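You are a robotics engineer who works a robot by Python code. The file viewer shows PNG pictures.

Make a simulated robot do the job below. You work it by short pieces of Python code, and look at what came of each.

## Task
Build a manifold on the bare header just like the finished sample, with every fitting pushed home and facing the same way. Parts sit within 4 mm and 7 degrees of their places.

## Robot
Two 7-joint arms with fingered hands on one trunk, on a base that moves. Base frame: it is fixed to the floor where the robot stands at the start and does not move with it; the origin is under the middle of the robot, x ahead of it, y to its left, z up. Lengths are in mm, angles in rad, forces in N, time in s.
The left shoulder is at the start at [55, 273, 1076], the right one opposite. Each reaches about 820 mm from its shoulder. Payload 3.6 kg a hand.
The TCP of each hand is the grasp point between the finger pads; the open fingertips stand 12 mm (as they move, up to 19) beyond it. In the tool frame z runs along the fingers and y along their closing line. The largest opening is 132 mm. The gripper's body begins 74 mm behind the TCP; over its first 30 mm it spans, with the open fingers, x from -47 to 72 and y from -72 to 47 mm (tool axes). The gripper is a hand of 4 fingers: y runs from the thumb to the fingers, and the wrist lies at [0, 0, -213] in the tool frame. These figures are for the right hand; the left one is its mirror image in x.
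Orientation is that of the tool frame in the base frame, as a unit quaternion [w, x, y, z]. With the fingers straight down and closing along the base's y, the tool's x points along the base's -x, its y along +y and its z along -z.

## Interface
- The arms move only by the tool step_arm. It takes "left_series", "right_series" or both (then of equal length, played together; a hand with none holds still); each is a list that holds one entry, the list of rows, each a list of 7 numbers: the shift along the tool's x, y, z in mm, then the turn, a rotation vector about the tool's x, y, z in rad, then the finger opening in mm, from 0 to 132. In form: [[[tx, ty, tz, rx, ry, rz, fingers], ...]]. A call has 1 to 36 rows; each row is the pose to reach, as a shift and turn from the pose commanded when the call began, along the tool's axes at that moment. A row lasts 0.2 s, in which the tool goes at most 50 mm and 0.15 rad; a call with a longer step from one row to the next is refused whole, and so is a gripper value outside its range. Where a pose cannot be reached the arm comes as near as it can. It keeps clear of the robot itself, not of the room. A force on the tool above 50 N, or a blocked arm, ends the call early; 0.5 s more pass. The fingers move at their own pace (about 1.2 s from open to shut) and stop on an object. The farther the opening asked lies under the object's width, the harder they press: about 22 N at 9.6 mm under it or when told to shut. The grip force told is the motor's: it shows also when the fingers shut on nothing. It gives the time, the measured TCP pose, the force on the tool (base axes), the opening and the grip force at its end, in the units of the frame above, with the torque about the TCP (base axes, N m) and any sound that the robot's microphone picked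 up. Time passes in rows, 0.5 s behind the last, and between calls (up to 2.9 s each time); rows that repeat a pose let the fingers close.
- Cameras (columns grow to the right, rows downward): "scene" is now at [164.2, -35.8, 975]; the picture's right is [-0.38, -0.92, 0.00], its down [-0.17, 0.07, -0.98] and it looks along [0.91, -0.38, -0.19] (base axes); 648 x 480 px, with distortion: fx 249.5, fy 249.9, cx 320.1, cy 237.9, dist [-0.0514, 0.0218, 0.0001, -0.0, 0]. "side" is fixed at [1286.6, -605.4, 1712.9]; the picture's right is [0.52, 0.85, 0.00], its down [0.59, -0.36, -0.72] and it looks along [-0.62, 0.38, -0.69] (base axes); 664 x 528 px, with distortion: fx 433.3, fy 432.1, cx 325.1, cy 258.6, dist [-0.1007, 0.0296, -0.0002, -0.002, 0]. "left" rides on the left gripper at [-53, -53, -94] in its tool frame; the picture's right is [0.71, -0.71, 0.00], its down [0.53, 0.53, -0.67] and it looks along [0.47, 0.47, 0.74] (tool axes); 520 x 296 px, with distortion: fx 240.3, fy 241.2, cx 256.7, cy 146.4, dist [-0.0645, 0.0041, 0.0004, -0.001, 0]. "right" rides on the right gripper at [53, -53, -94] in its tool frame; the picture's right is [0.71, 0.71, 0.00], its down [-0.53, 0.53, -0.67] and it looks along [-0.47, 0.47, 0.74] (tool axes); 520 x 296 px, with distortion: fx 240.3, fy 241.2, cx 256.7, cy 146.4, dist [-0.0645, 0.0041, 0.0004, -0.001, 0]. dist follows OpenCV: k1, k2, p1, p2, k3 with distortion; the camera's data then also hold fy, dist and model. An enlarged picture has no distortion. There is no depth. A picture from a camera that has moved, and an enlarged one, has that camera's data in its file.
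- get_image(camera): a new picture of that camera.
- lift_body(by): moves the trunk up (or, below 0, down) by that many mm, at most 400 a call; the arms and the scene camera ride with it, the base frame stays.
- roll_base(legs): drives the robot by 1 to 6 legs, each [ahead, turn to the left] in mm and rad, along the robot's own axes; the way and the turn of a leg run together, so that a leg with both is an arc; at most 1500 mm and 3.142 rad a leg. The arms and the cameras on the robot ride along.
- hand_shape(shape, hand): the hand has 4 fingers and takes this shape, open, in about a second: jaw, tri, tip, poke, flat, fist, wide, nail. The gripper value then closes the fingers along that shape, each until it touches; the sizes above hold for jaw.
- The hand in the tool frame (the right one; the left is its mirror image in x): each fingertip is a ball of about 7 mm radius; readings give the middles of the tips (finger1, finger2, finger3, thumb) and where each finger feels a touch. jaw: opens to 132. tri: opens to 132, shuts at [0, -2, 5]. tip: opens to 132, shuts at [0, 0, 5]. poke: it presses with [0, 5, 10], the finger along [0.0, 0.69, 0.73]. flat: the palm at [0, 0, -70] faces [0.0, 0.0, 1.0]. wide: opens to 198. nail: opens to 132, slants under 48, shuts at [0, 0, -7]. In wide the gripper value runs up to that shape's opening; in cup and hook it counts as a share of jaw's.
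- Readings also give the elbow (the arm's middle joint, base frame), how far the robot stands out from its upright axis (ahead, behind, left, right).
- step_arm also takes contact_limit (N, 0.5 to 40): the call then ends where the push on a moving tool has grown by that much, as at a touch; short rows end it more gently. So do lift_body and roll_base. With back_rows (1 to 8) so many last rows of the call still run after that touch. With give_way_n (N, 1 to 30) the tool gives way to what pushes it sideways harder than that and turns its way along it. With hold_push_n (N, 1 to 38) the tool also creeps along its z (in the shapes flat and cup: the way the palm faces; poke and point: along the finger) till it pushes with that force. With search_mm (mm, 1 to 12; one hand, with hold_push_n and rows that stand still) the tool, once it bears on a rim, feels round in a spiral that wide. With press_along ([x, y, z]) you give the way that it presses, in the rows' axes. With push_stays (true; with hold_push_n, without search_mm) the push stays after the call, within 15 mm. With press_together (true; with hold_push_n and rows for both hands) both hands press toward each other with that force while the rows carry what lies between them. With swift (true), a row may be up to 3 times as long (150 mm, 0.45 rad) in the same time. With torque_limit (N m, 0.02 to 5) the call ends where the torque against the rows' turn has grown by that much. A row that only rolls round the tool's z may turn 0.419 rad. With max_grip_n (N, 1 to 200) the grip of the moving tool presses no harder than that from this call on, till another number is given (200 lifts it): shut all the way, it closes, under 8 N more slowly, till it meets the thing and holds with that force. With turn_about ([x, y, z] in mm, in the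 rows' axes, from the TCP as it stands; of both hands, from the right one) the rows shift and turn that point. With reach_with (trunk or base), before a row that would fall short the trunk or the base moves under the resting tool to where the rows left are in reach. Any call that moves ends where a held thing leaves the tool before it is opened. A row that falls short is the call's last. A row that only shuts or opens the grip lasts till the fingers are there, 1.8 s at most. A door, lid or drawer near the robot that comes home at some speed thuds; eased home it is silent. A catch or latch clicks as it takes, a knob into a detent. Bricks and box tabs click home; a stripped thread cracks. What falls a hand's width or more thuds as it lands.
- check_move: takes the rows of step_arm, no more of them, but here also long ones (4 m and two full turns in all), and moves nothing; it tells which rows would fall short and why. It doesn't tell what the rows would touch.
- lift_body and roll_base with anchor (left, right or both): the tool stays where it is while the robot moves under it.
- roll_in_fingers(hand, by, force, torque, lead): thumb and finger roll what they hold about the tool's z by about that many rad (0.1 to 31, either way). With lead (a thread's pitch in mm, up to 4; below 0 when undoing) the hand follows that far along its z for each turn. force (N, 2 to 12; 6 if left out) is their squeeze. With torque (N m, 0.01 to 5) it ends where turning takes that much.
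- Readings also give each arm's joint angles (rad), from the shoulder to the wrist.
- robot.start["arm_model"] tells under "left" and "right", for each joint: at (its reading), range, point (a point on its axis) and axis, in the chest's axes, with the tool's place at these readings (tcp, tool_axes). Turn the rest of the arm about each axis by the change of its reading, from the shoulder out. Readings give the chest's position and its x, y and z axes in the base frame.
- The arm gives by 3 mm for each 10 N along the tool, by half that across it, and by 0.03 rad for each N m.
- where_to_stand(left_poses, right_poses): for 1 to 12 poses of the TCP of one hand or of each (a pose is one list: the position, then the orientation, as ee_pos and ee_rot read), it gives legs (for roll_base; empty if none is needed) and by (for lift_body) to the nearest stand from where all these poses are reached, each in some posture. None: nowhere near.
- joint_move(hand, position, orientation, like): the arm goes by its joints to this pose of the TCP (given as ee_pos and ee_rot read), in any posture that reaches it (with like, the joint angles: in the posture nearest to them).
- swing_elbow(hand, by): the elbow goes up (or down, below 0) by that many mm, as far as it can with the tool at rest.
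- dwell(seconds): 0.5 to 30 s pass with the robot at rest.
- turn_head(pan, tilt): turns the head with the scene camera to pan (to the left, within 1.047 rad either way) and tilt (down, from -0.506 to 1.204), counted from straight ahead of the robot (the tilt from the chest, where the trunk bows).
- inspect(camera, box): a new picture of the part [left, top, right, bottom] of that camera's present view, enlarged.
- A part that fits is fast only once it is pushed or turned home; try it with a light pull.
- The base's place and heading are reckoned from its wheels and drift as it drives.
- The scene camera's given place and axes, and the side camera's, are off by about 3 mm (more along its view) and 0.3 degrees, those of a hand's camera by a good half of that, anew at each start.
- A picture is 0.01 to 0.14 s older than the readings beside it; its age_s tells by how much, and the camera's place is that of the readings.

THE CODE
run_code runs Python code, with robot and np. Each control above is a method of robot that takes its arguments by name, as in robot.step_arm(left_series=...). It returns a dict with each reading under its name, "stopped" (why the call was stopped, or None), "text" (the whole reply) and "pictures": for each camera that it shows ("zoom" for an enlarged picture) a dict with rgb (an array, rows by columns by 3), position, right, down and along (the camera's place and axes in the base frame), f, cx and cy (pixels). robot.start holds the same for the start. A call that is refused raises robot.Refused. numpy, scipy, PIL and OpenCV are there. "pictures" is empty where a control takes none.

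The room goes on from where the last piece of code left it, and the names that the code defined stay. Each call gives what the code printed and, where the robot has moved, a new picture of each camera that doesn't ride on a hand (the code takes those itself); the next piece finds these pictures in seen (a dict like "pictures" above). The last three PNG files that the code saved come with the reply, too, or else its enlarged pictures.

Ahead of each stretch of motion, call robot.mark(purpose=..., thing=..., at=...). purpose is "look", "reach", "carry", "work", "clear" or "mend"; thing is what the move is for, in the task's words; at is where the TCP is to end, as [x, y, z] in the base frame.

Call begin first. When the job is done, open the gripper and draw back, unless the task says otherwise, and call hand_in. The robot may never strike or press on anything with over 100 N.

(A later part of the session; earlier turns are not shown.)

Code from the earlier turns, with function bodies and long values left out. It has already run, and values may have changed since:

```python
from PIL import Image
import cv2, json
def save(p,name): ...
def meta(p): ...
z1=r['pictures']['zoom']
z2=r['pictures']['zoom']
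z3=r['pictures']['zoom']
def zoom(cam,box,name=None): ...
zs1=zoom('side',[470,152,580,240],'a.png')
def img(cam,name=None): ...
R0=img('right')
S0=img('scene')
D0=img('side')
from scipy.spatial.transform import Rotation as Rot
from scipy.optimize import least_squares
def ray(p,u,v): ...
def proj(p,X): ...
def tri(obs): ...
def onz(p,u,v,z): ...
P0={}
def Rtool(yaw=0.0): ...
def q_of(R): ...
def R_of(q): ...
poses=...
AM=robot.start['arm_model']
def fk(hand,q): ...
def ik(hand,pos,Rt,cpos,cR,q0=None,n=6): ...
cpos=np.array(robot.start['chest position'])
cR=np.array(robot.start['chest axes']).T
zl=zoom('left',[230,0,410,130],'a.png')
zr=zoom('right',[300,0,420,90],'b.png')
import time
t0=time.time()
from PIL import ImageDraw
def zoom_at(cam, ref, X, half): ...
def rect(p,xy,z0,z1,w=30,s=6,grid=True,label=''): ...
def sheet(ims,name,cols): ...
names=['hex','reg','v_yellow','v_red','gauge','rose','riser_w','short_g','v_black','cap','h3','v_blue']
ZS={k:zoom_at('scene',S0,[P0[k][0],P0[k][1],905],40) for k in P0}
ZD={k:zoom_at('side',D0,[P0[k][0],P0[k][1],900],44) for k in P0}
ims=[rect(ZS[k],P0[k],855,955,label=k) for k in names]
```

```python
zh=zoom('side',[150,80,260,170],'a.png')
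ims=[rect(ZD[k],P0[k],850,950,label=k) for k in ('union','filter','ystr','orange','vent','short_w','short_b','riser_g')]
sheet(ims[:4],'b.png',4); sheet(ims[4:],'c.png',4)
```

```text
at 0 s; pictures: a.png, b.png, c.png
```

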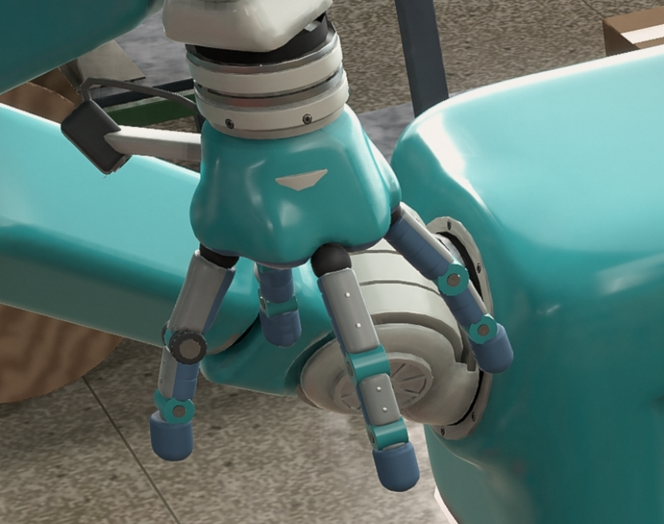

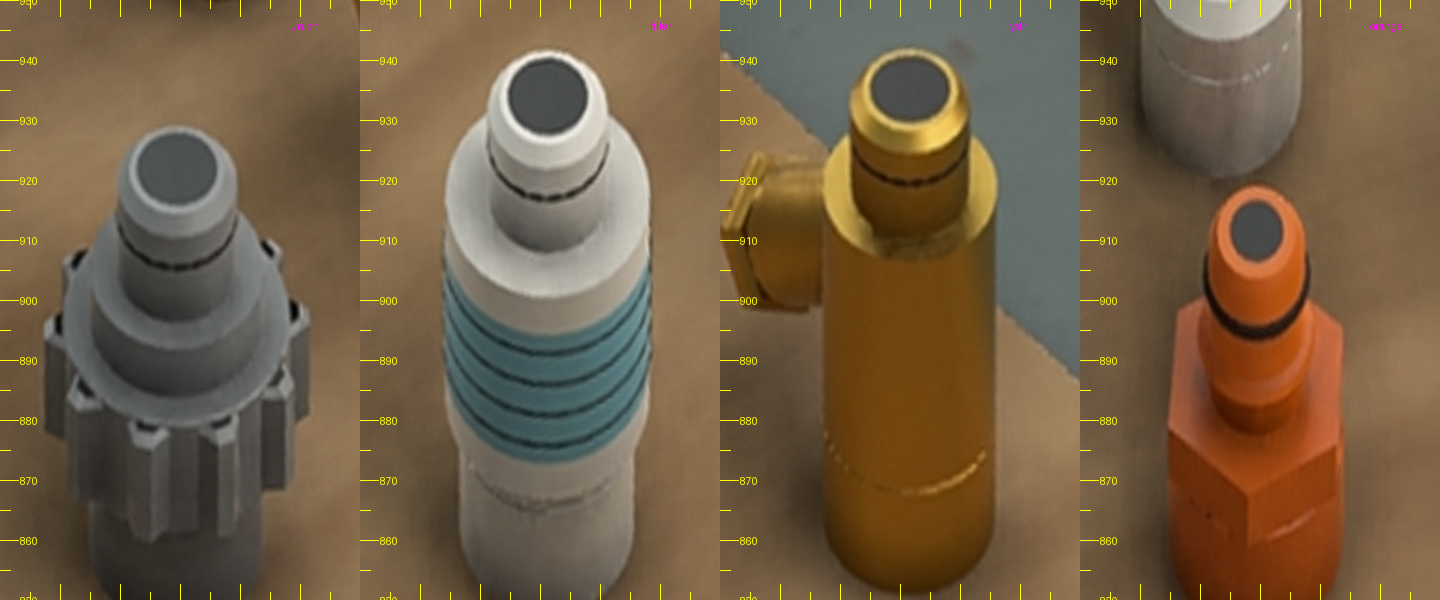

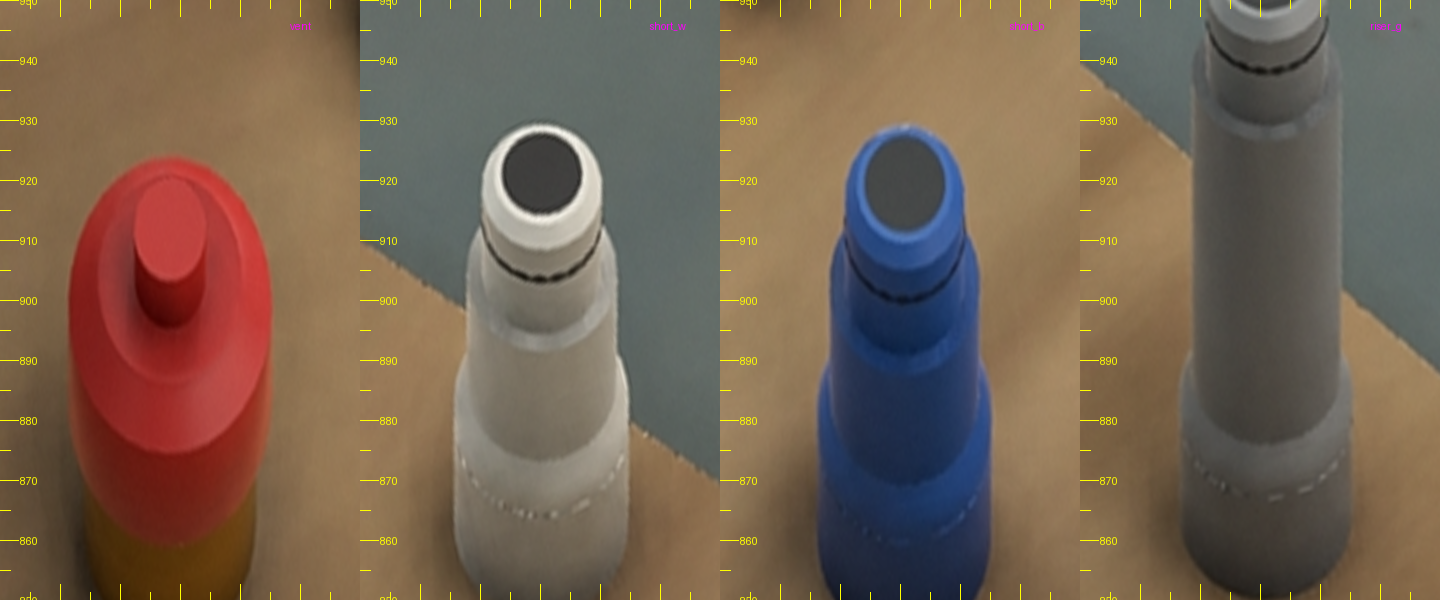

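```python
class Arm:
    def __init__(s,hand):
        m=AM[hand]; s.a=np.array(m['axis']); s.a/=np.linalg.norm(s.a,axis=1)[:,None]; s.p=np.array(m['point']); s.q0=np.array(m['at'])
        s.lo,s.hi=np.array(m['range']).T; s.t=np.array(m['tcp']); s.R=np.array(m['tool_axes']).T
        s.K=[np.array([[0,-a[2],a[1]],[a[2],0,-a[0]],[-a[1],a[0],0]]) for a in s.a]; s.K2=[k@k for k in s.K]
    def fk(s,q):
        R=np.eye(3); t=np.zeros(3); P=np.zeros((7,3)); A=np.zeros((7,3)); d=q-s.q0; sn=np.sin(d); cs=1-np.cos(d)
        for i in range(7):
            P[i]=R@s.p[i]+t; A[i]=R@s.a[i]
            R=R@(np.eye(3)+sn[i]*s.K[i]+cs[i]*s.K2[i]); t=P[i]-R@s.p[i]
        return R@s.t+t,R@s.R,P,A
    def ik(s,pc,Rc,q,it=60,center=0.05):
        q=q.copy(); mid=(s.lo+s.hi)/2; hw=(s.hi-s.lo)/2
        for k in range(it):
            p,R,P,A=s.fk(q); E=Rc@R.T
            w=cv2.Rodrigues(E)[0].ravel()
            e=np.r_[pc-p,200*w]; J=np.r_[np.cross(A,p-P).T,200*A.T]
            Jp=J.T@np.linalg.inv(J@J.T+100*np.eye(6))
            g=-center*((q-mid)/hw)**7*5 if k<it-8 else np.zeros(7)
            dq=Jp@e+(np.eye(7)-Jp@J)@g
            q=np.clip(q+dq*min(1,0.3/np.abs(dq).max()),s.lo,s.hi)
        p,R,P,A=s.fk(q)
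        return q,np.linalg.norm(e),np.min(np.minimum(q-s.lo,s.hi-q)),P
AR=Arm('right'); AL=Arm('left')
test=[(538,27,905),(538,-52,905),(538,-131,905),(538,-290,905),(538,-449,900),(538,-131,1010),(538,-449,1010),(884,44,900),(877,-64,935),(877,-138,1140),(876,-361,935),(876,-361,1100),(753,-432,895)]
def chest(bx,by,th,lift):
    Rz=Rot.from_euler('z',th).as_matrix(); return Rz@np.array([17.6,0,0])+[bx,by,1047.7+lift],Rz@cR
def evalstand(bx,by,th,lift,yaw=0,verbose=False):
    cp,CR=chest(bx,by,th,lift); out=[]; q=AR.q0.copy()
    for t in test:
        q,e,mg,P=AR.ik(CR.T@(np.array(t)-cp),CR.T@Rtool(yaw),q,it=40)
        out.append(mg if e<1 else -e/100)
        if verbose: print(t,q.round(2),round(e,1),round(mg,2),'elbow',(CR@P[3]+cp).round(0),'wrist(chest)',P[5].round(0))
    return np.array(out)
t0=time.time()
for thd in (40,55,70):
    th=np.radians(thd); bx=440-250*np.cos(th)-210*np.sin(th)
    for sy in (-260,-200,-140):
        by=sy-55*np.sin(th)+273*np.cos(th)
        for lift in (150,250):
            o=evalstand(bx,by,th,lift); print(thd,round(bx),round(by),lift,o.round(2))
print(time.time()-t0)
```

```text
40 114 -86 150 [ 0.48  0.24  0.06 -0.35  0.16  0.01 -0.67 -0.3   0.54  0.3   0.77  0.38
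  0.62]
40 114 -86 250 [ 0.64  0.41  0.24  0.13  0.33  0.06  0.15 -0.52  0.39  0.41  0.8   0.56
  0.87]
40 114 -26 150 [ 0.29  0.1  -0.14 -0.11  0.2  -0.05  0.13 -0.05  0.5   0.28  0.76  0.36
  0.6 ]
40 114 -26 250 [ 0.46  0.28  0.16  0.17  0.48 -0.08  0.16 -3.72 -2.67 -0.44 -2.66 -0.75
 -1.58]
40 114 34 150 [ 0.14 -0.04 -0.35  0.07  0.17 -0.55 -0.5   0.51  0.54  0.27  0.64  0.33
  0.42]
40 114 34 250 [ 0.32  0.18  0.13  0.25  0.59 -0.19  0.24 -3.36 -2.42 -0.03 -3.01 -1.08
 -2.73]
55 125 -148 150 [ 0.37  0.12 -0.34 -1.31  0.03 -0.2  -0.09  0.5   0.53  0.26  0.61  0.45
  0.36]
55 125 -148 250 [ 0.53  0.3   0.13 -0.04  0.21 -0.26  0.02 -3.41 -2.15  0.03 -1.95  0.28
  0.36]
55 125 -88 150 [ 0.18 -0.15 -0.9  -1.01  0.12 -1.12 -1.12 -1.97 -0.63  0.38  0.54  0.19
  0.36]
55 125 -88 250 [ 0.35  0.16  0.04  0.03  0.33 -0.52  0.15  0.54  0.51  0.43  0.78  0.47
 -0.01]
55 125 -28 150 [ 0.01 -0.74 -1.26 -0.38  0.17 -1.16  0.09 -1.39  0.01  0.14  0.59  0.3
  0.45]
55 125 -28 250 [ 0.2   0.06 -0.03  0.12 -0.07 -1.19  0.12 -2.59 -1.61  0.16  0.64  0.41
  0.73]
70 157 -218 150 [ 0.28  0.02 -0.94 -2.62 -0.48 -1.36 -0.64 -1.5  -0.05 -0.01  0.31 -0.05
  0.28]
70 157 -218 250 [ 0.45  0.21  0.03 -0.68  0.1  -0.74 -0.6  -2.69 -1.35  0.02  0.57  0.14
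  0.6 ]
70 157 -158 150 [ 0.08 -0.69 -1.82 -2.13  0.08 -1.58  0.01 -0.81  0.05  0.    0.35  0.03
  0.35]
70 157 -158 250 [ 0.27  0.07 -0.35 -0.45  0.25 -1.66 -0.85 -2.24 -1.08  0.04  0.61  0.2
  0.66]
70 157 -98 150 [-0.44 -1.53 -2.7  -1.12  0.02 -1.8   0.21 -0.21  0.12 -0.06  0.4   0.11
  0.48]
70 157 -98 250 [ 0.11 -0.22 -0.64  0.01  0.15 -2.68 -1.78  1.    0.79  0.26 -1.26  0.09
 -1.71]
7.750230312347412
at 0 s; pictures: none, as the robot has not moved
```

```python
def track(A,cp,CR,q,p0,p1,R0,R1,step=40):
    n=int(max(1,np.linalg.norm(np.array(p1)-p0)//step)); worst=9; rv=Rot.from_matrix(R1@R0.T).as_rotvec()
    for i in range(1,n+1):
        p=np.array(p0)+(np.array(p1)-p0)*i/n; R=Rot.from_rotvec(rv*i/n).as_matrix()@R0
        q,e,mg,P=A.ik(CR.T@(p-cp),CR.T@R,q,it=14 if i<n else 40,center=0.05)
    return q,e,mg,P
def evalstand(bx,by,th,lift,yaw=0,verbose=False):
    cp,CR=chest(bx,by,th,lift); out=[]
    p,R,_,_=AR.fk(AR.q0); pc=np.array([720,-220,1000.])
    qc,e,mg,P=track(AR,cp,CR,AR.q0.copy(),CR@p+cp,pc,CR@R,Rtool(yaw))
    for t in test:
        q,e,mg,P=track(AR,cp,CR,qc,pc,t,Rtool(yaw),Rtool(yaw))
        out.append(mg if e<1 else -e/100)
        if verbose: print(t,q.round(2),round(e,1),round(mg,2),'elbow',(CR@P[3]+cp).round(0),'wrist(chest)',P[5].round(0))
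    return np.array(out)
t0=time.time()
for thd in (32,40):
    th=np.radians(thd); bx=440-250*np.cos(th)-210*np.sin(th)
    for by in (-60,-20,20):
        for lift in (180,230,280):
            o=evalstand(bx,by,th,lift); print(thd,round(bx),round(by),lift,o.round(2))
evalstand(114,-20,np.radians(38),230,verbose=True)
print(time.time()-t0)
```

```text
code11:22: RuntimeWarning: divide by zero encountered in scalar divide
  q=np.clip(q+dq*min(1,0.3/np.abs(dq).max()),s.lo,s.hi)
32 117 -60 180 [ 0.58  0.35  0.18  0.05  0.27  0.08  0.07 -0.54 -0.02  0.34  0.7   0.42
  0.85]
32 117 -60 230 [ 0.66  0.44  0.27  0.15  0.35  0.11  0.2  -0.64 -0.12  0.43  0.59  0.51
  0.96]
32 117 -60 280 [ 0.77  0.55  0.39  0.27  0.47  0.17  0.25 -0.84 -0.26  0.5   0.23  0.59
  1.02]
32 117 -20 180 [ 0.46  0.25  0.12  0.08  0.36  0.01  0.04 -0.39  0.5   0.36  0.62  0.41
  0.83]
32 117 -20 230 [ 0.54  0.34  0.21  0.17  0.45  0.04  0.18 -0.51  0.16  0.44  0.45  0.5
  0.89]
32 117 -20 280 [ 0.65  0.46  0.33  0.29  0.55  0.11  0.34 -0.67 -0.16  0.51 -0.07  0.58
  0.94]
32 117 20 180 [ 0.35  0.18  0.07  0.12  0.37 -0.14  0.04 -0.24  0.65  0.36  0.43  0.38
  0.76]
32 117 20 230 [ 0.43  0.27  0.17  0.21  0.53  0.    0.18 -0.36  0.49  0.44 -0.03  0.48
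  0.81]
32 117 20 280 [ 0.54  0.38  0.29  0.33  0.66  0.07  0.34 -0.53 -0.05  0.52 -0.17  0.56
  0.88]
40 114 -60 180 [ 0.43  0.22  0.06 -0.05  0.27 -0.2  -0.31 -0.24  0.67  0.38  0.8   0.46
  0.68]
40 114 -60 230 [ 0.51  0.31  0.16  0.09  0.35 -0.06  0.1  -0.36  0.64  0.46  0.81  0.58
  0.76]
40 114 -60 280 [ 0.62  0.42  0.28  0.22  0.46  0.05  0.25 -0.53  0.37  0.54  0.64  0.68
  0.82]
40 114 -20 180 [ 0.31  0.13  0.01  0.03  0.31 -0.43 -0.28 -0.09  0.7   0.38  0.79  0.45
  0.6 ]
40 114 -20 230 [ 0.4   0.22  0.11  0.13  0.45 -0.3   0.09 -0.21  0.76  0.46  0.69  0.57
  0.62]
40 114 -20 280 [ 0.51  0.34  0.24  0.25  0.56  0.    0.27 -0.37  0.59  0.55  0.48  0.67
  0.73]
40 114 20 180 [ 0.21  0.06 -0.1   0.09  0.28 -0.59 -0.21  0.43  0.72  0.37  0.66  0.44
  0.44]
40 114 20 230 [ 0.3   0.16  0.08  0.18  0.18 -0.46  0.08 -0.07  0.78  0.46  0.51  0.56
  0.51]
40 114 20 280 [ 0.42  0.28  0.21  0.3   0.67 -0.13  0.24 -0.23  0.69  0.56 -0.03  0.65
  0.7 ]
(538, 27, 905) [ 1.13  1.01 -1.49  2.08  1.17 -1.24  1.25] 0.0 0.44 elbow [ 635. -225. 1221.] wrist(chest) [ 357. -224. -132.]
(538, -52, 905) [ 1.    1.24 -1.47  2.26  1.08 -1.19  1.21] 0.0 0.25 elbow [ 624. -302. 1237.] wrist(chest) [ 308. -286. -136.]
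(538, -131, 905) [ 0.86  1.48 -1.47  2.38  1.   -1.08  1.12] 0.0 0.13 elbow [ 595. -372. 1268.] wrist(chest) [ 260. -349. -140.]
(538, -290, 905) [ 0.56  1.93 -1.55  2.38  0.91 -0.62  0.82] 0.0 0.14 elbow [ 521. -443. 1363.] wrist(chest) [ 162. -474. -148.]
(538, -449, 900) [ 0.24  2.07 -1.64  2.06  1.57 -0.1  -0.08] 0.0 0.45 elbow [ 498. -445. 1400.] wrist(chest) [  65. -599. -160.]
(538, -131, 1010) [ 1.07  1.7  -1.35  2.51  1.35 -1.18  1.03] 17.6 0.0 elbow [ 575. -394. 1339.] wrist(chest) [ 261. -356.  -36.]
(538, -449, 1010) [ 0.61  2.46 -1.8   2.2   2.08 -0.42 -0.67] 0.0 0.11 elbow [ 407. -439. 1481.] wrist(chest) [  57. -599.  -51.]
(884, 44, 900) [ 1.25  0.67 -1.4   0.44  1.7  -1.2  -0.13] 25.6 0.41 elbow [ 619. -116. 1206.] wrist(chest) [ 605. -416. -115.]
(877, -64, 935) [ 1.19  0.96 -1.33  0.72  1.68 -1.27 -0.15] 0.0 0.68 elbow [ 638. -205. 1231.] wrist(chest) [ 565. -504.  -86.]
(877, -138, 1140) [ 1.53  1.36 -1.47  1.01  1.82 -1.55 -0.16] 0.0 0.46 elbow [ 627. -284. 1352.] wrist(chest) [ 503. -563.  115.]
(876, -361, 935) [ 0.8   1.38 -1.17  0.68  1.91 -1.2  -0.71] 0.0 0.65 elbow [ 603. -354. 1243.] wrist(chest) [ 382. -738. -100.]
(876, -361, 1100) [ 1.16  1.64 -1.34  0.87  1.91 -1.46 -0.64] 0.0 0.55 elbow [ 588. -377. 1336.] wrist(chest) [ 369. -738.   64.]
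(753, -432, 895) [ 0.47  1.74 -1.35  1.31  2.16 -0.74 -0.66] 0.0 0.7 elbow [ 546. -433. 1310.] wrist(chest) [ 245. -718. -151.]
21.94686007499695
at 0 s; pictures: none, as the robot has not moved
```

```python
print('rack post foot',onz(D0,345,232,0).round(0),' 2nd',onz(D0,372,215,0).round(0))
# bench front edges: top edge & lower shelves from the right hand camera and head camera
zr2=zoom('right',[130,0,330,130],'a.png')
sa=zoom('side',[560,195,615,300],'b.png')
sb=zoom('scene',[0,120,75,265],'c.png')
print(meta(sa),meta(sb))
```

```text
rack post foot [-384.  560.   -0.]  2nd [-435.  802.    0.]
{'position': array([1286.6, -605.4, 1712.9]), 'right': array([0.5221, 0.8529, 0.    ]), 'down': array([ 0.5885, -0.3603, -0.7238]), 'along': array([-0.6173,  0.3779, -0.6901]), 'f': 2052.8, 'cx': -964.8, 'cy': 316.9, 'age_s': 0.036} {'position': array([164.2, -35.8, 975. ]), 'right': array([-3.839e-01, -9.234e-01,  3.000e-04]), 'down': array([-0.1739,  0.072 , -0.9821]), 'along': array([ 0.9068, -0.3771, -0.1882]), 'f': 804.2, 'cx': 1088.3, 'cy': 391.3, 'age_s': 0.028}
at 0 s; pictures: a.png, b.png, c.png
```

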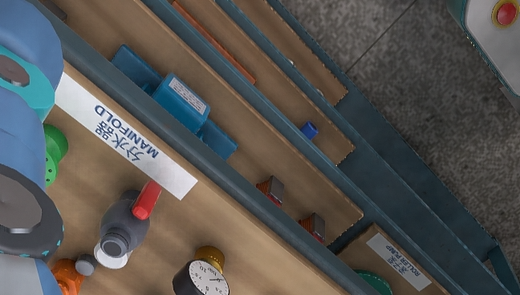

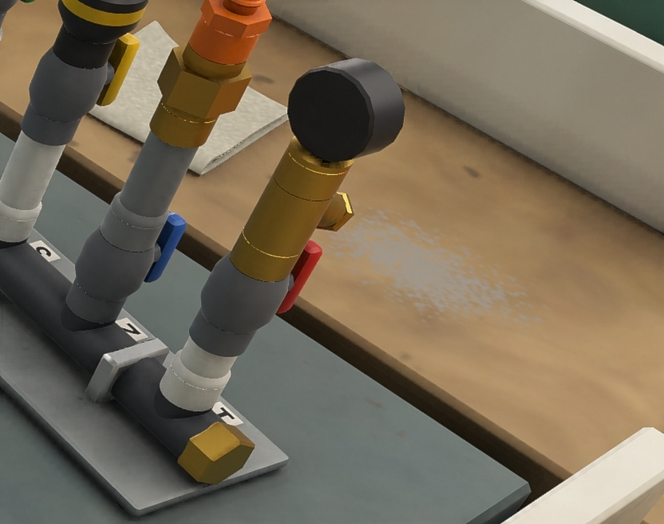

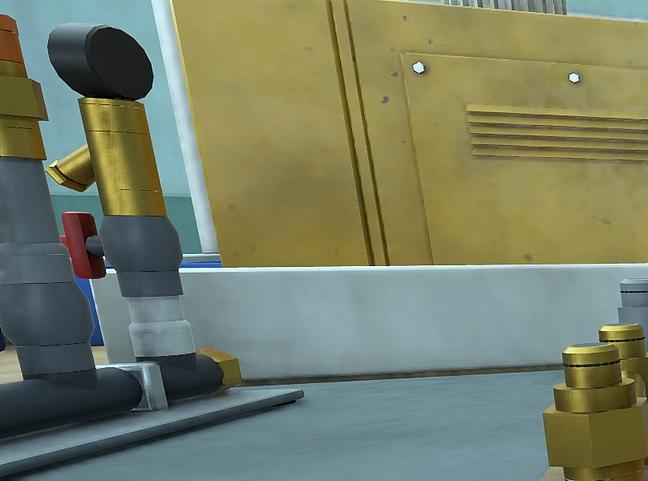

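```python
for nm,o in {'gauge back':[(sa,330,112),(sb,118,62)],'ybranch':[(sa,345,208),(sb,63,181)],'red top':[(sa,314,248),(sb,78,213)],'plate':[(sa,137,513),(sb,303,392)],'plug':[(sa,228,463),(sb,222,368)]}.items():
    X,e=tri(o); print(nm,X.round(1),e)
zp=857
pc=[onz(z1,u,v,zp) for u,v in ((108,240),(357,485),(448,453))]; print(np.round(pc,1), np.degrees(np.arctan2(*(pc[1]-pc[0])[[1,0]])))
for dz in (-12,-10):
    b=904.5+dz
    tops={'cap':onz(zs1,228,88,b+41+53+40+27),'vent':onz(zs1,350,108,b+40+53+53+46.5),'rose':onz(zs1,490,128,b+72+53+53+47),'orange':onz(zs1,620,213,b+53+72+53+49)}
    hs={'cap':onz(zs1,242,185,b+41+55),'vent':onz(zs1,375,176,b+40+53+55),'rose':onz(zs1,468,297,b+72+55),'orange':onz(sa,175,220,b+55)}
    for k in tops:
        d=hs[k]-tops[k]; print(dz,k,tops[k].round(1),'handle',d[:2].round(1),np.hypot(*d[:2]).round(1),np.degrees(np.arctan2(d[1],d[0])).round(1))
# bench front: lowest shelf edge in the right hand camera, assumed flush
for u,v in ((268,0),(490,235),(65,0),(330,255)):
    o,d=ray(zr2,u,v); print((o+d*(465-o[0])/d[0]).round(0))
for u,v in ((535,248),(0,327),(510,348),(40,480),(500,425),(410,480)):
    o,d=ray(S0,u,v); print('scene',(o+d*(465-o[0])/d[0]).round(0))
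```

```text
gauge back [ 940.2  346.6 1092.2] [2.4, 2.4]
ybranch [ 952.3  394.  1015.9] [4.3, 4.3]
red top [950.6 388.  992.7] [2.0, 2.0]
plate [970.7 295.5 857. ] [1.6, 1.6]
plug [981.5 345.4 878.1] [2.4, 2.4]
[[596.8 368.7 857. ]
 [969.5 299.3 857. ]
 [987.9 403.3 857. ]] -10.556050216488938
-12 cap [ 636.3  426.3 1053.5] handle [ 7.8 30.2] 31.2 75.5
-12 vent [ 711.1  413.1 1085. ] handle [ 8.5 30.5] 31.7 74.4
-12 rose [ 785.6  400.9 1117.5] handle [10.3 26.5] 28.4 68.7
-12 orange [ 861.   387.2 1119.5] handle [11.1 20.8] 23.6 61.9
-10 cap [ 638.3  423.1 1055.5] handle [ 7.6 30.4] 31.3 75.9
-10 vent [ 712.9  409.8 1087. ] handle [ 8.4 30.6] 31.8 74.7
-10 rose [ 787.3  397.5 1119.5] handle [10.  26.9] 28.7 69.5
-10 orange [ 862.5  383.8 1121.5] handle [10.8 21.5] 24.1 63.4
[ 465. -348.  157.]
[465. 423.  82.]
[ 465. -499.  796.]
[ 465. -200.  839.]
scene [ 465. -676.  852.]
scene [465. 156. 853.]
scene [ 465. -644.  614.]
scene [465. 153. 681.]
scene [ 465. -658.  391.]
scene [ 465. -366.  380.]
at 0 s; pictures: none, as the robot has not moved
```

```python
import warnings; warnings.filterwarnings('ignore')
test=[(884,44,903),(884,44,960),(877,-64,940),(622,-131,905),(622,-131,990),(621,-289,915),(621,-289,1000),(622,-52,990),(876,-361,950)]
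for by in (-10,5):
    for lift in (120,160):
        print(by,lift,evalstand(112,by,np.radians(40),lift).round(2))
test=[(538,27,905),(538,-52,905),(538,-131,905),(538,-131,950),(580,-131,1000),(538,-290,905),(538,-290,950),(538,-369,950),(538,-449,900),(538,-449,980),(877,-64,985),(877,-138,1140),(876,-361,985),(876,-361,1100),(753,-432,895)]
for by in (-10,5):
    for lift in (270,310):
        print(by,lift,evalstand(112,by,np.radians(40),lift).round(2))
```

```text
-10 120 [0.38 0.47 0.61 0.21 0.19 0.25 0.16 0.28 0.67]
-10 160 [-0.01  0.43  0.67  0.26  0.19  0.28  0.22  0.28  0.73]
5 120 [0.51 0.51 0.62 0.2  0.18 0.27 0.13 0.26 0.66]
5 160 [0.37 0.54 0.67 0.25 0.18 0.3  0.19 0.26 0.72]
-10 270 [ 0.47  0.3   0.2   0.09  0.13  0.24  0.13  0.27 -0.01  0.34  0.74  0.53
  0.67  0.65  0.69]
-10 310 [0.57 0.41 0.32 0.19 0.2  0.35 0.22 0.35 0.67 0.49 0.68 0.6  0.52 0.71
 0.8 ]
5 270 [0.43 0.28 0.19 0.08 0.12 0.26 0.15 0.3  0.61 0.33 0.75 0.53 0.6  0.64
 0.67]
5 310 [0.54 0.39 0.31 0.18 0.19 0.36 0.24 0.38 0.71 0.36 0.72 0.6  0.42 0.7
 0.79]
at 0 s; pictures: none, as the robot has not moved
```

```python
ZR={k:zoom_at('right',R0,[P0[k][0],P0[k][1],900],30) for k in P0}
def show(r,h='right'):
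    print('t',r['time'],'stopped',r['stopped'],'pos',r[h+'_ee_pos'],'rot',r[h+'_ee_rot'],'F',r[h+'_force'],'T',r[h+'_ft_torque'],'gap',r[h+'_finger_gap'],'grip',r[h+'_grip_force'])
robot.mark(purpose='reach',thing='white short adapter',at=[590,-70,1325])
r=robot.lift_body(by=140); print(r['text'])
```

```text
time: 2.2
left_ee_pos: [418.9, -6.7, 1297.3]
left_ee_rot: [-0.001, 0.0, 1.0, 0.0]
left_force: [0.2, -0.1, -0.3]
left_ft_torque: [0.01, 0.02, 0.01]
left_finger_gap: 132.0
left_grip_force: 0.0
left_shape: jaw
left_fingertips: [[-72.9, 0.8, 5.1], [0.1, 73.0, 5.7], [72.4, 0.2, 4.8], [0.1, -73.2, 5.2]]
left_joint angles: [2.117, 0.391, -1.065, 1.0, -1.199, 2.009, -0.351]
left_elbow: [304.0, 226.3, 1379.0]
right_ee_pos: [320.1, -362.7, 1322.9]
right_ee_rot: [-0.001, 0.0, 1.0, 0.002]
right_force: [-0.6, 0.0, -0.8]
right_ft_torque: [0.01, 0.0, 0.02]
right_finger_gap: 132.0
right_grip_force: 0.2
right_shape: jaw
right_fingertips: [[71.4, -0.3, 4.8], [-0.3, 71.8, 4.9], [-72.5, 0.3, 5.0], [0.3, -73.5, 5.3]]
right_joint angles: [2.482, 1.553, -1.724, 1.737, 2.285, -2.009, -0.82]
right_elbow: [119.5, -518.3, 1398.5]
trunk travel left (down, up): [-465.0, 211.0]
robot x, y, heading: [0.1, -3.0, 0.005]
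stands out: [500.0, 251.0, 342.0, 593.0]
chest position: [4.0, 0.4, 1186.8]
chest axes: [[0.9998, 0.0, -0.0182], [0.0, 1.0, 0.0001], [0.0182, -0.0001, 0.9998]]
head pan, tilt: [-0.394, 0.188]
at 2 s; pictures: scene, side, 102_zoom.png, 103_zoom.png, 104_zoom.png
```

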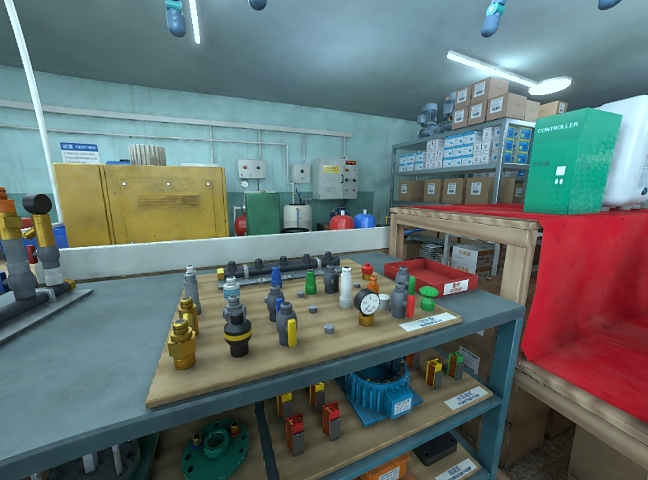

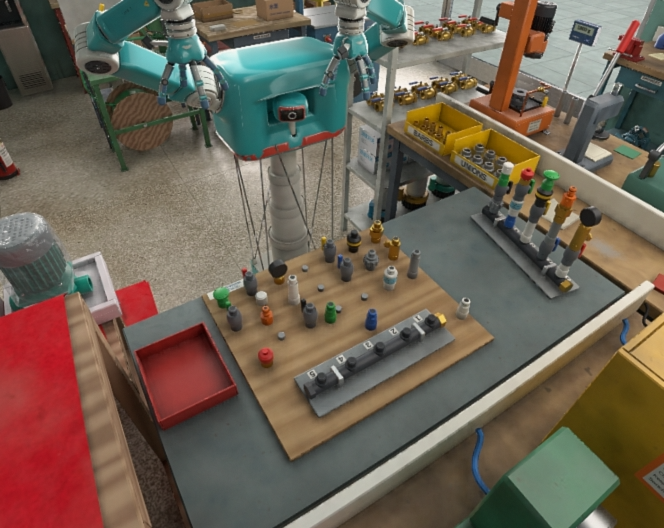

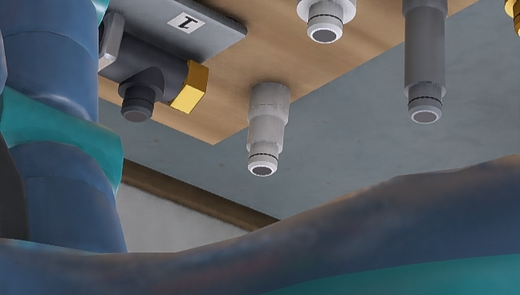

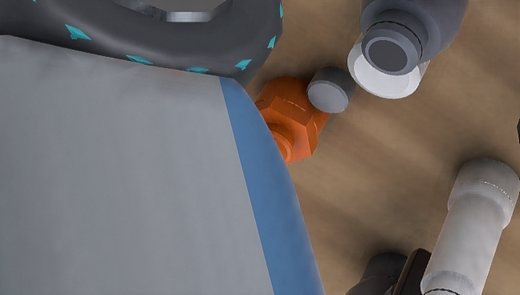

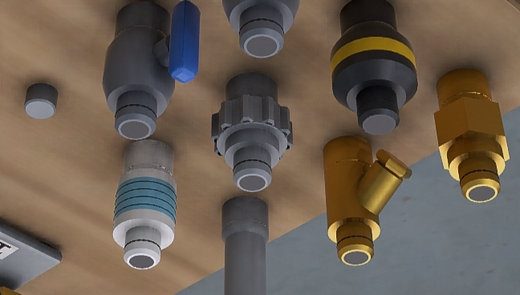

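```python
S1=img('scene'); R1=img('right')
ZS1={k:zoom_at('scene',S1,[P0[k][0],P0[k][1],900],40) for k in P0}
last=r
def rows_from(p0,R0,wps):
    out=[]
    for p,R,g in wps:
        out.append([*map(float,R0.T@(np.array(p,float)-p0)),*map(float,Rot.from_matrix(R0.T@R).as_rotvec()),float(g)])
    return out
def chk_stand(bx,by,th,pts,yaw=0):
    Rz=Rot.from_euler('z',-th).as_matrix()
    wps=[(Rz@(np.array(p,float)-[bx,by,0]),Rz@Rtool(yaw),60) for p in pts]
    return robot.check_move(right_series=[rows_from(np.array(last['right_ee_pos']),R_of(last['right_ee_rot']),wps)])['text'].split('\n')[0]
pts=[(750,-20,1150),(884,44,980),(884,44,905),(884,44,980),(877,-64,990),(877,-64,940),(877,-64,1000),(622,-131,990),(622,-131,905),(622,-131,1000),(877,-138,1000),(621,-289,1010),(621,-289,915),(621,-289,1010),(876,-361,1000),(876,-361,940)]
for st in ((112,0,40),(115,0,43),(118,-10,45),(115,15,42)):
    print(st,chk_stand(st[0],st[1],np.radians(st[2]),pts))
Image.new('RGB',(8,8)).save('a.png')
```

```text
(112, 0, 40) right hand would fall short: row 3 (row 3: the arm is stretched; short by 38.0 mm and 0.0 rad; another posture of the arm reaches the last pose; with reach_with the robot looks for a place from which the rows are in reach)
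(115, 0, 43) every row is in reach
(118, -10, 45) every row is in reach
(115, 15, 42) every row is in reach
at 2 s; pictures: scene, side, a.png
```

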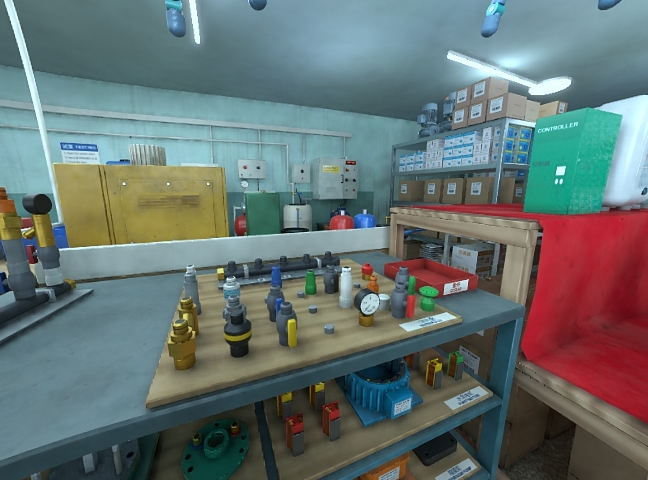

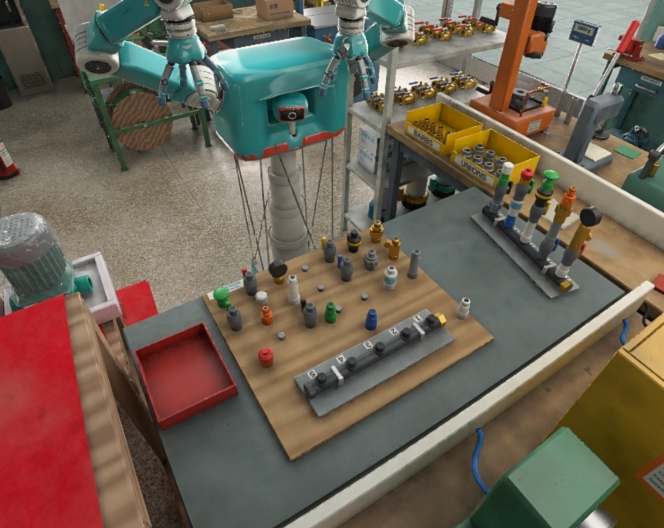

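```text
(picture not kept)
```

```python
pts2=[(700,-150,1200),(538,27,960),(538,27,905),(538,27,950),(600,0,1020),(877,-138,1120),(600,-52,1020),(538,-52,950),(538,-52,905),(600,-131,1000),(538,-131,945),(538,-131,905),(538,-131,945),(600,-131,1000),(600,-290,1000),(538,-290,960),(538,-290,905),(538,-369,960),(538,-369,905),(538,-449,980),(538,-449,900),(538,-449,980),(876,-361,1100),(876,-361,985),(877,-64,1160),(877,-64,985)]
print(chk_stand(115,8,np.radians(45),pts))
for dl in (130,170):
    t=chk_stand(112,5,np.radians(45),[(x,y,z-dl) for x,y,z in pts2]); print(dl,t)
```

```text
every row is in reach
130 right hand would fall short: row 23, 24, 25, 26 (row 23: joint 1 at its end (1 is at the shoulder); short by 38.0 mm and 0.0 rad; another posture of the arm reaches the last pose; with reach_with the robot looks for a place from which the rows are in reach)
170 right hand would fall short: row 21, 23, 24, 25, 26 (row 21: joint 3 at its end (1 is at the shoulder); short by 68.0 mm and 0.0 rad; another posture of the arm reaches the last pose; with reach_with the robot looks for a place from which the rows are in reach)
at 2 s; pictures: scene, side
```

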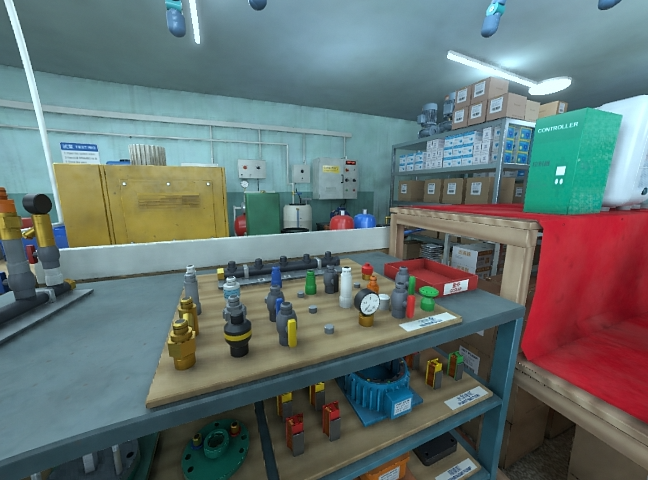

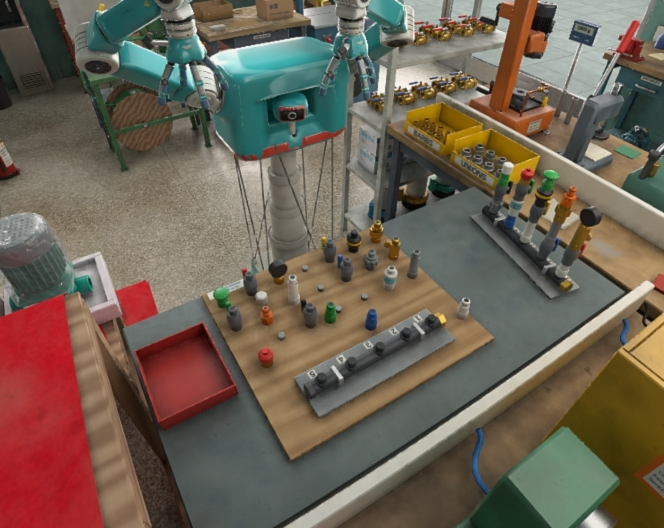

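```python
import re
def short(t): 
    m=re.search(r'row ([\d, ]+) \(row \d+: ([^;]*); short by ([\d.]+)',t); return 'ok' if 'every row' in t else (m.group(1)+':'+m.group(2)[:22]+':'+m.group(3) if m else t)
trips={'red':[(877,-64,1000),(560,-369,990),(538,-369,950),(538,-369,905),(538,-369,950),(580,-369,1000),(877,-64,1030),(877,-64,985)],
'rose':[(876,-138,1150),(560,-449,990),(538,-449,950),(538,-449,900),(538,-449,950),(600,-449,1000),(876,-212,1160),(876,-212,1120)],
'yel':[(877,-138,1050),(580,-131,990),(538,-131,950),(538,-131,905),(538,-131,945),(580,-131,1000),(876,-212,1060),(876,-212,1015)],
'gauge':[(877,-212,1120),(580,-290,990),(538,-290,960),(538,-290,915),(538,-290,950),(580,-290,1010),(877,-64,1150),(877,-64,1100)]}
for st in ((115,8,45),(117,0,42),(117,-15,45)):
    print(st,short(chk_stand(st[0],st[1],np.radians(st[2]),pts)))
    for dl in (130,170):
        print('  ',dl,{k:short(chk_stand(st[0]-3,st[1]-3,np.radians(st[2]),[(750,-100,1150)]+[(x,y,z-dl) for x,y,z in v])) for k,v in trips.items()})
```

```text
(115, 8, 45) ok
   130 {'red': 'ok', 'rose': '5:joint 3, 5 at its end :27.0', 'yel': 'ok', 'gauge': 'ok'}
   170 {'red': 'ok', 'rose': '4, 5, 6:joint 3 at its end (1 :19.0', 'yel': 'ok', 'gauge': 'ok'}
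(117, 0, 42) ok
   130 {'red': 'ok', 'rose': 'ok', 'yel': 'ok', 'gauge': 'ok'}
   170 {'red': 'ok', 'rose': '8, 9:joint 1, 2 at its end :25.0', 'yel': 'ok', 'gauge': 'ok'}
(117, -15, 45) ok
   130 {'red': 'ok', 'rose': 'ok', 'yel': 'ok', 'gauge': 'ok'}
   170 {'red': 'ok', 'rose': 'ok', 'yel': 'ok', 'gauge': 'ok'}
at 2 s; pictures: scene, side
```

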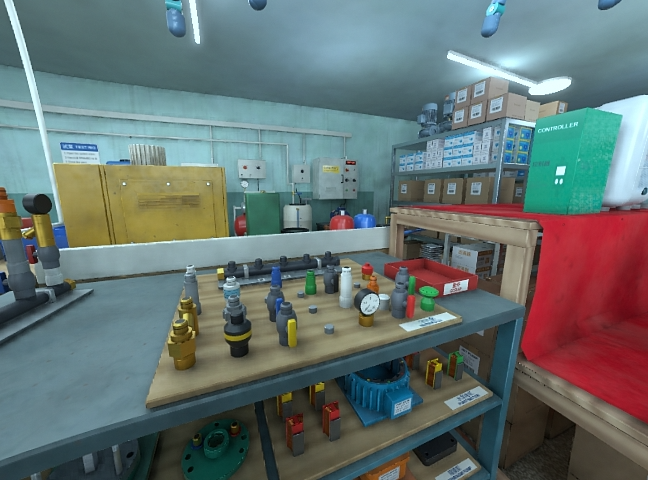

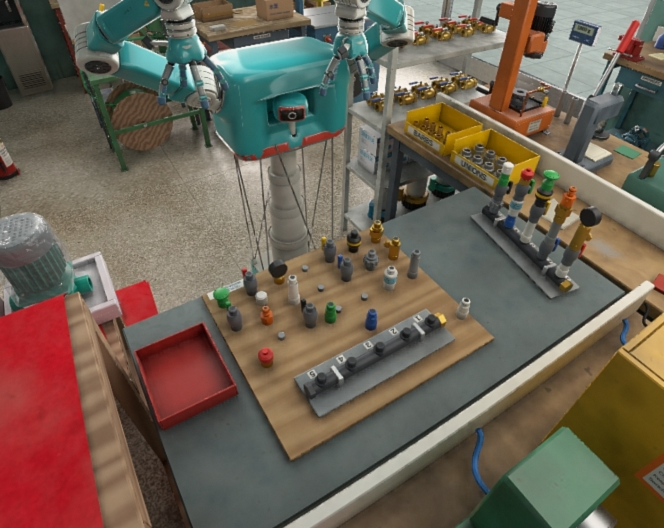

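```python
robot.mark(purpose='reach',thing='white short adapter',at=[598,-40,1323])
r=robot.roll_base(legs=[[116,0],[0,0.765]]); print(r['text'])
r=robot.turn_head(pan=-0.95,tilt=0.42); last=r; print(r['head pan, tilt'])
```

```text
time: 6.1
left_ee_pos: [442.6, 263.6, 1297.7]
left_ee_rot: [0.0, -0.375, 0.927, 0.0]
left_force: [0.0, -1.0, 0.5]
left_ft_torque: [0.01, -0.02, -0.01]
left_finger_gap: 132.0
left_grip_force: 0.1
left_shape: jaw
left_fingertips: [[-72.9, 0.8, 5.1], [0.1, 73.0, 5.7], [72.4, 0.2, 4.8], [0.1, -73.2, 5.2]]
left_joint angles: [2.115, 0.393, -1.065, 1.005, -1.199, 2.011, -0.351]
left_elbow: [197.8, 350.9, 1382.1]
right_ee_pos: [616.4, -60.0, 1322.3]
right_ee_rot: [-0.001, -0.374, 0.927, 0.0]
right_force: [-1.0, -0.1, -0.1]
right_ft_torque: [0.01, -0.01, 0.03]
right_finger_gap: 132.0
right_grip_force: 0.0
right_shape: jaw
right_fingertips: [[71.4, -0.3, 4.8], [-0.3, 71.8, 4.9], [-72.5, 0.3, 5.0], [0.3, -73.5, 5.3]]
right_joint angles: [2.482, 1.552, -1.721, 1.738, 2.286, -2.009, -0.815]
right_elbow: [581.2, -308.9, 1398.4]
trunk travel left (down, up): [-465.0, 211.0]
robot x, y, heading: [135.6, -23.6, 0.765]
stands out: [499.0, 250.0, 342.0, 593.0]
chest position: [140.3, -19.7, 1188.3]
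chest axes: [[0.7196, 0.6942, -0.0179], [-0.6943, 0.7197, 0.0001], [0.0129, 0.0124, 0.9998]]
head pan, tilt: [-0.394, 0.188]
[-0.949, 0.421]
at 7 s; pictures: scene, side
```

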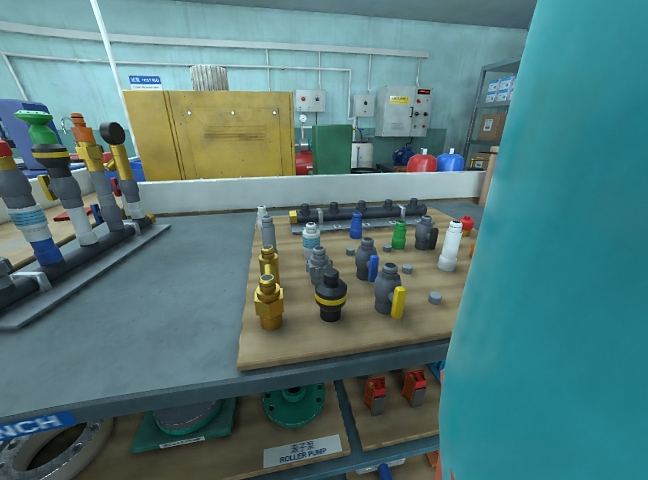

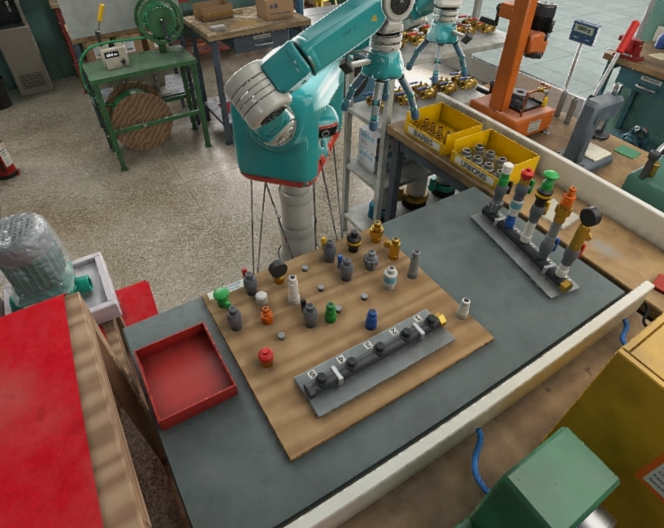

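```python
S2=img('scene'); R2=img('right'); L2=img('left'); print(meta(S2)); print(meta(R2))
Image.fromarray(R2['rgb']).resize((1040,592),Image.LANCZOS).save('a.png')
s2a=zoom('scene',[0,105,170,260],'b.png')
s2b=zoom('scene',[245,190,445,340],'c.png')
```

```text
{'position': array([ 282.6,   13.4, 1097.2]), 'right': array([-1.805e-01, -9.836e-01,  6.000e-04]), 'down': array([-0.4017,  0.0732, -0.9129]), 'along': array([ 0.8978, -0.165 , -0.4083]), 'f': 249.5, 'cx': 320.1, 'cy': 237.9, 'fy': 249.9, 'dist': array([-0.0514,  0.0218,  0.0001, -0.    ,  0.    ]), 'model': 'radial', 'age_s': 0.019}
{'position': array([ 617.3, -133.7, 1415.7]), 'right': array([-0.9999,  0.0159,  0.0019]), 'down': array([0.0131, 0.7449, 0.6671]), 'along': array([ 0.0092,  0.6671, -0.7449]), 'f': 240.3, 'cx': 256.7, 'cy': 146.4, 'fy': 241.2, 'dist': array([-0.0645,  0.0041,  0.0004, -0.001 ,  0.    ]), 'model': 'radial', 'age_s': 0.015}
at 7 s; pictures: a.png, b.png, c.png
```

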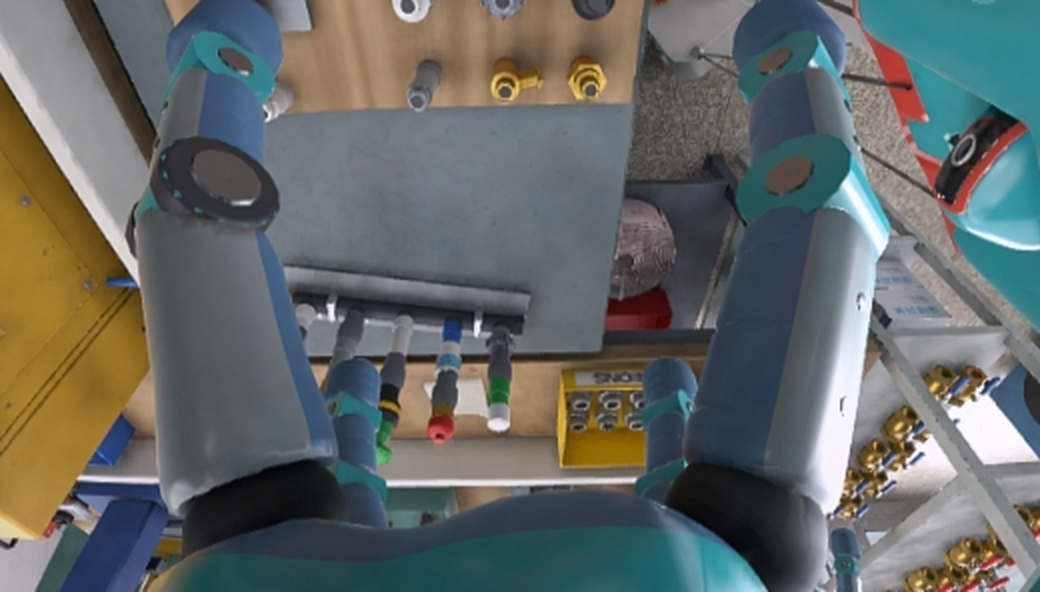

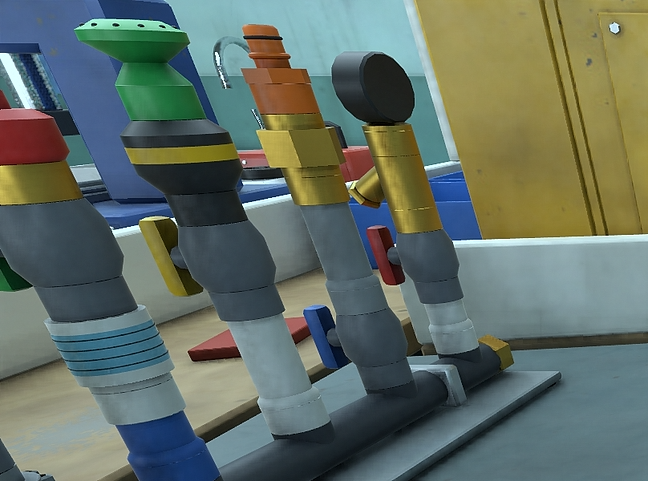

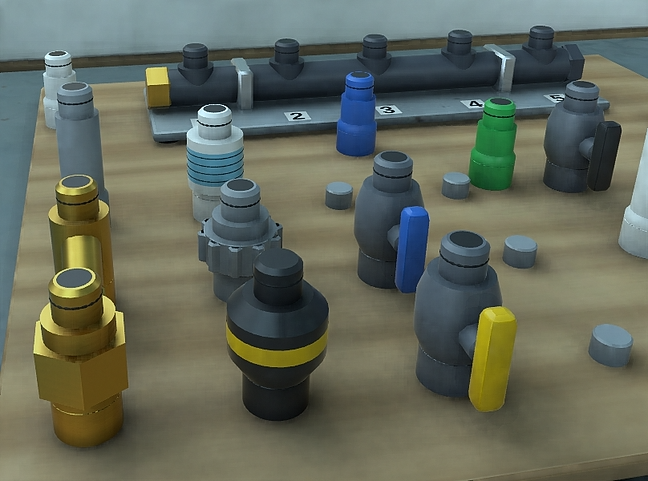

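```python
from scipy.ndimage import gaussian_filter, map_coordinates
def circ(r,z,a0=0,a1=2*np.pi,n=40):
    a=np.linspace(a0,a1,n,endpoint=False); c,s=np.cos(a),np.sin(a)
    return np.stack([r*c,r*s,np.full(n,z)],1),np.stack([-s,c,np.zeros(n)],1)
def limbs(r,z0,z1,az,n=16):
    P=[];T=[]
    for sg in (1,-1):
        a=az+sg*np.pi/2
        for z in np.linspace(z0,z1,n): P.append([r*np.cos(a),r*np.sin(a),z]); T.append([0,0,1])
    return np.array(P),np.array(T,float)
def model_spigot(p,X):
    d=np.array(p['position'])-X; az=np.arctan2(d[1],d[0]); el=np.arctan2(d[2],np.hypot(d[0],d[1]))
    parts=[circ(6.7,0,n=40),circ(9.7,-2.5,az-np.pi/2,az+np.pi/2,16)]
    if el<1.25: parts.append(limbs(9.7,-15,-3,az))
    if el>0.8: parts.append(circ(9.7,-2.5,az+np.pi/2,az+1.5*np.pi,16))
    return np.vstack([a for a,b in parts]),np.vstack([b for a,b in parts])
def edge_fit(p,X,model,rng=4.0,sig=None):
    X=np.array(X,float); M,T=model(p,X)
    uv=proj(p,X+M); t=proj(p,X+M+0.1*T)-uv; t/=np.linalg.norm(t,axis=1)[:,None]+1e-9; n=np.stack([-t[:,1],t[:,0]],1)
    s=p['f']/((X-p['position'])@p['along'])
    im=np.sqrt(p['rgb'].astype(float)); sig=sig or max(0.8,0.25*s)
    gx=gaussian_filter(im,(sig,sig,0),order=(0,1,0)); gy=gaussian_filter(im,(sig,sig,0),order=(1,0,0))
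    def score(sh):
        q=uv[None]+sh[:,None]; co=[q[...,1].ravel(),q[...,0].ravel()]; tot=0
        for c in range(3):
            g=map_coordinates(gx[...,c],co,order=1).reshape(q.shape[:2])*n[:,0]+map_coordinates(gy[...,c],co,order=1).reshape(q.shape[:2])*n[:,1]
            tot=tot+g*g
        return (tot**0.3).mean(1)
    c=np.zeros(2)
    for R_,N in ((rng*s,41),(rng*s/15,11)):
        g=np.linspace(-R_,R_,N); sh=np.stack(np.meshgrid(g,g),-1).reshape(-1,2)+c; sc=score(sh); c=sh[sc.argmax()]
    return proj(p,X)[0]+c, uv+c, sc.max(), s
def tile(p,c,pts,s,label,half=18,size=150):
    k=size/(2*half*s); A=np.array([[k,0,size/2-k*c[0]],[0,k,size/2-k*c[1]]])
    im=Image.fromarray(cv2.warpAffine(p['rgb'],A,(size,size),flags=cv2.INTER_CUBIC)); dr=ImageDraw.Draw(im)
    for q in pts@A[:,:2].T+A[:,2]: dr.point(tuple(q),fill=(255,0,255))
    dr.text((2,2),label,fill=(255,255,0)); return im
P0['union']=np.array([622.3,-52.3,920.5]); P0['short_w']=np.array([884.5,42,919])
spg=['hex','reg','v_yellow','v_red','ystr','union','v_blue','riser_w','v_green','riser_g','filter','v_black','short_g','short_b','short_w','h1','h2','h3','h4','h5']
ZS2={k:zoom_at('scene',S2,[P0[k][0],P0[k][1],900],40) for k in P0 if P0[k][1]>-370}
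ZR2={k:zoom_at('right',R2,P0[k],25) for k in ('hex','ystr','riser_g','filter','union','short_w')}
views={'S0':ZS,'S1':ZS1,'D':ZD,'R0':ZR,'S2':ZS2,'R2':ZR2}
DET={}
for grp,fn in ((('S0','S1'),'a.png'),(('D','R0'),'b.png'),(('S2','R2'),'c.png')):
    ims=[]
    for v in grp:
        for k in spg:
            if k not in views[v]: ims.append(Image.new('RGB',(150,150))); continue
            p=views[v][k]; c,pts,sc,s=edge_fit(p,P0[k],model_spigot,rng=7 if v in('S2','R2') else 4); DET[v,k]=(p,c); ims.append(tile(p,c,pts,s,f'{v} {k}'))
    sheet(ims,fn,10)
```

```text
at 7 s; pictures: a.png, b.png, c.png
```

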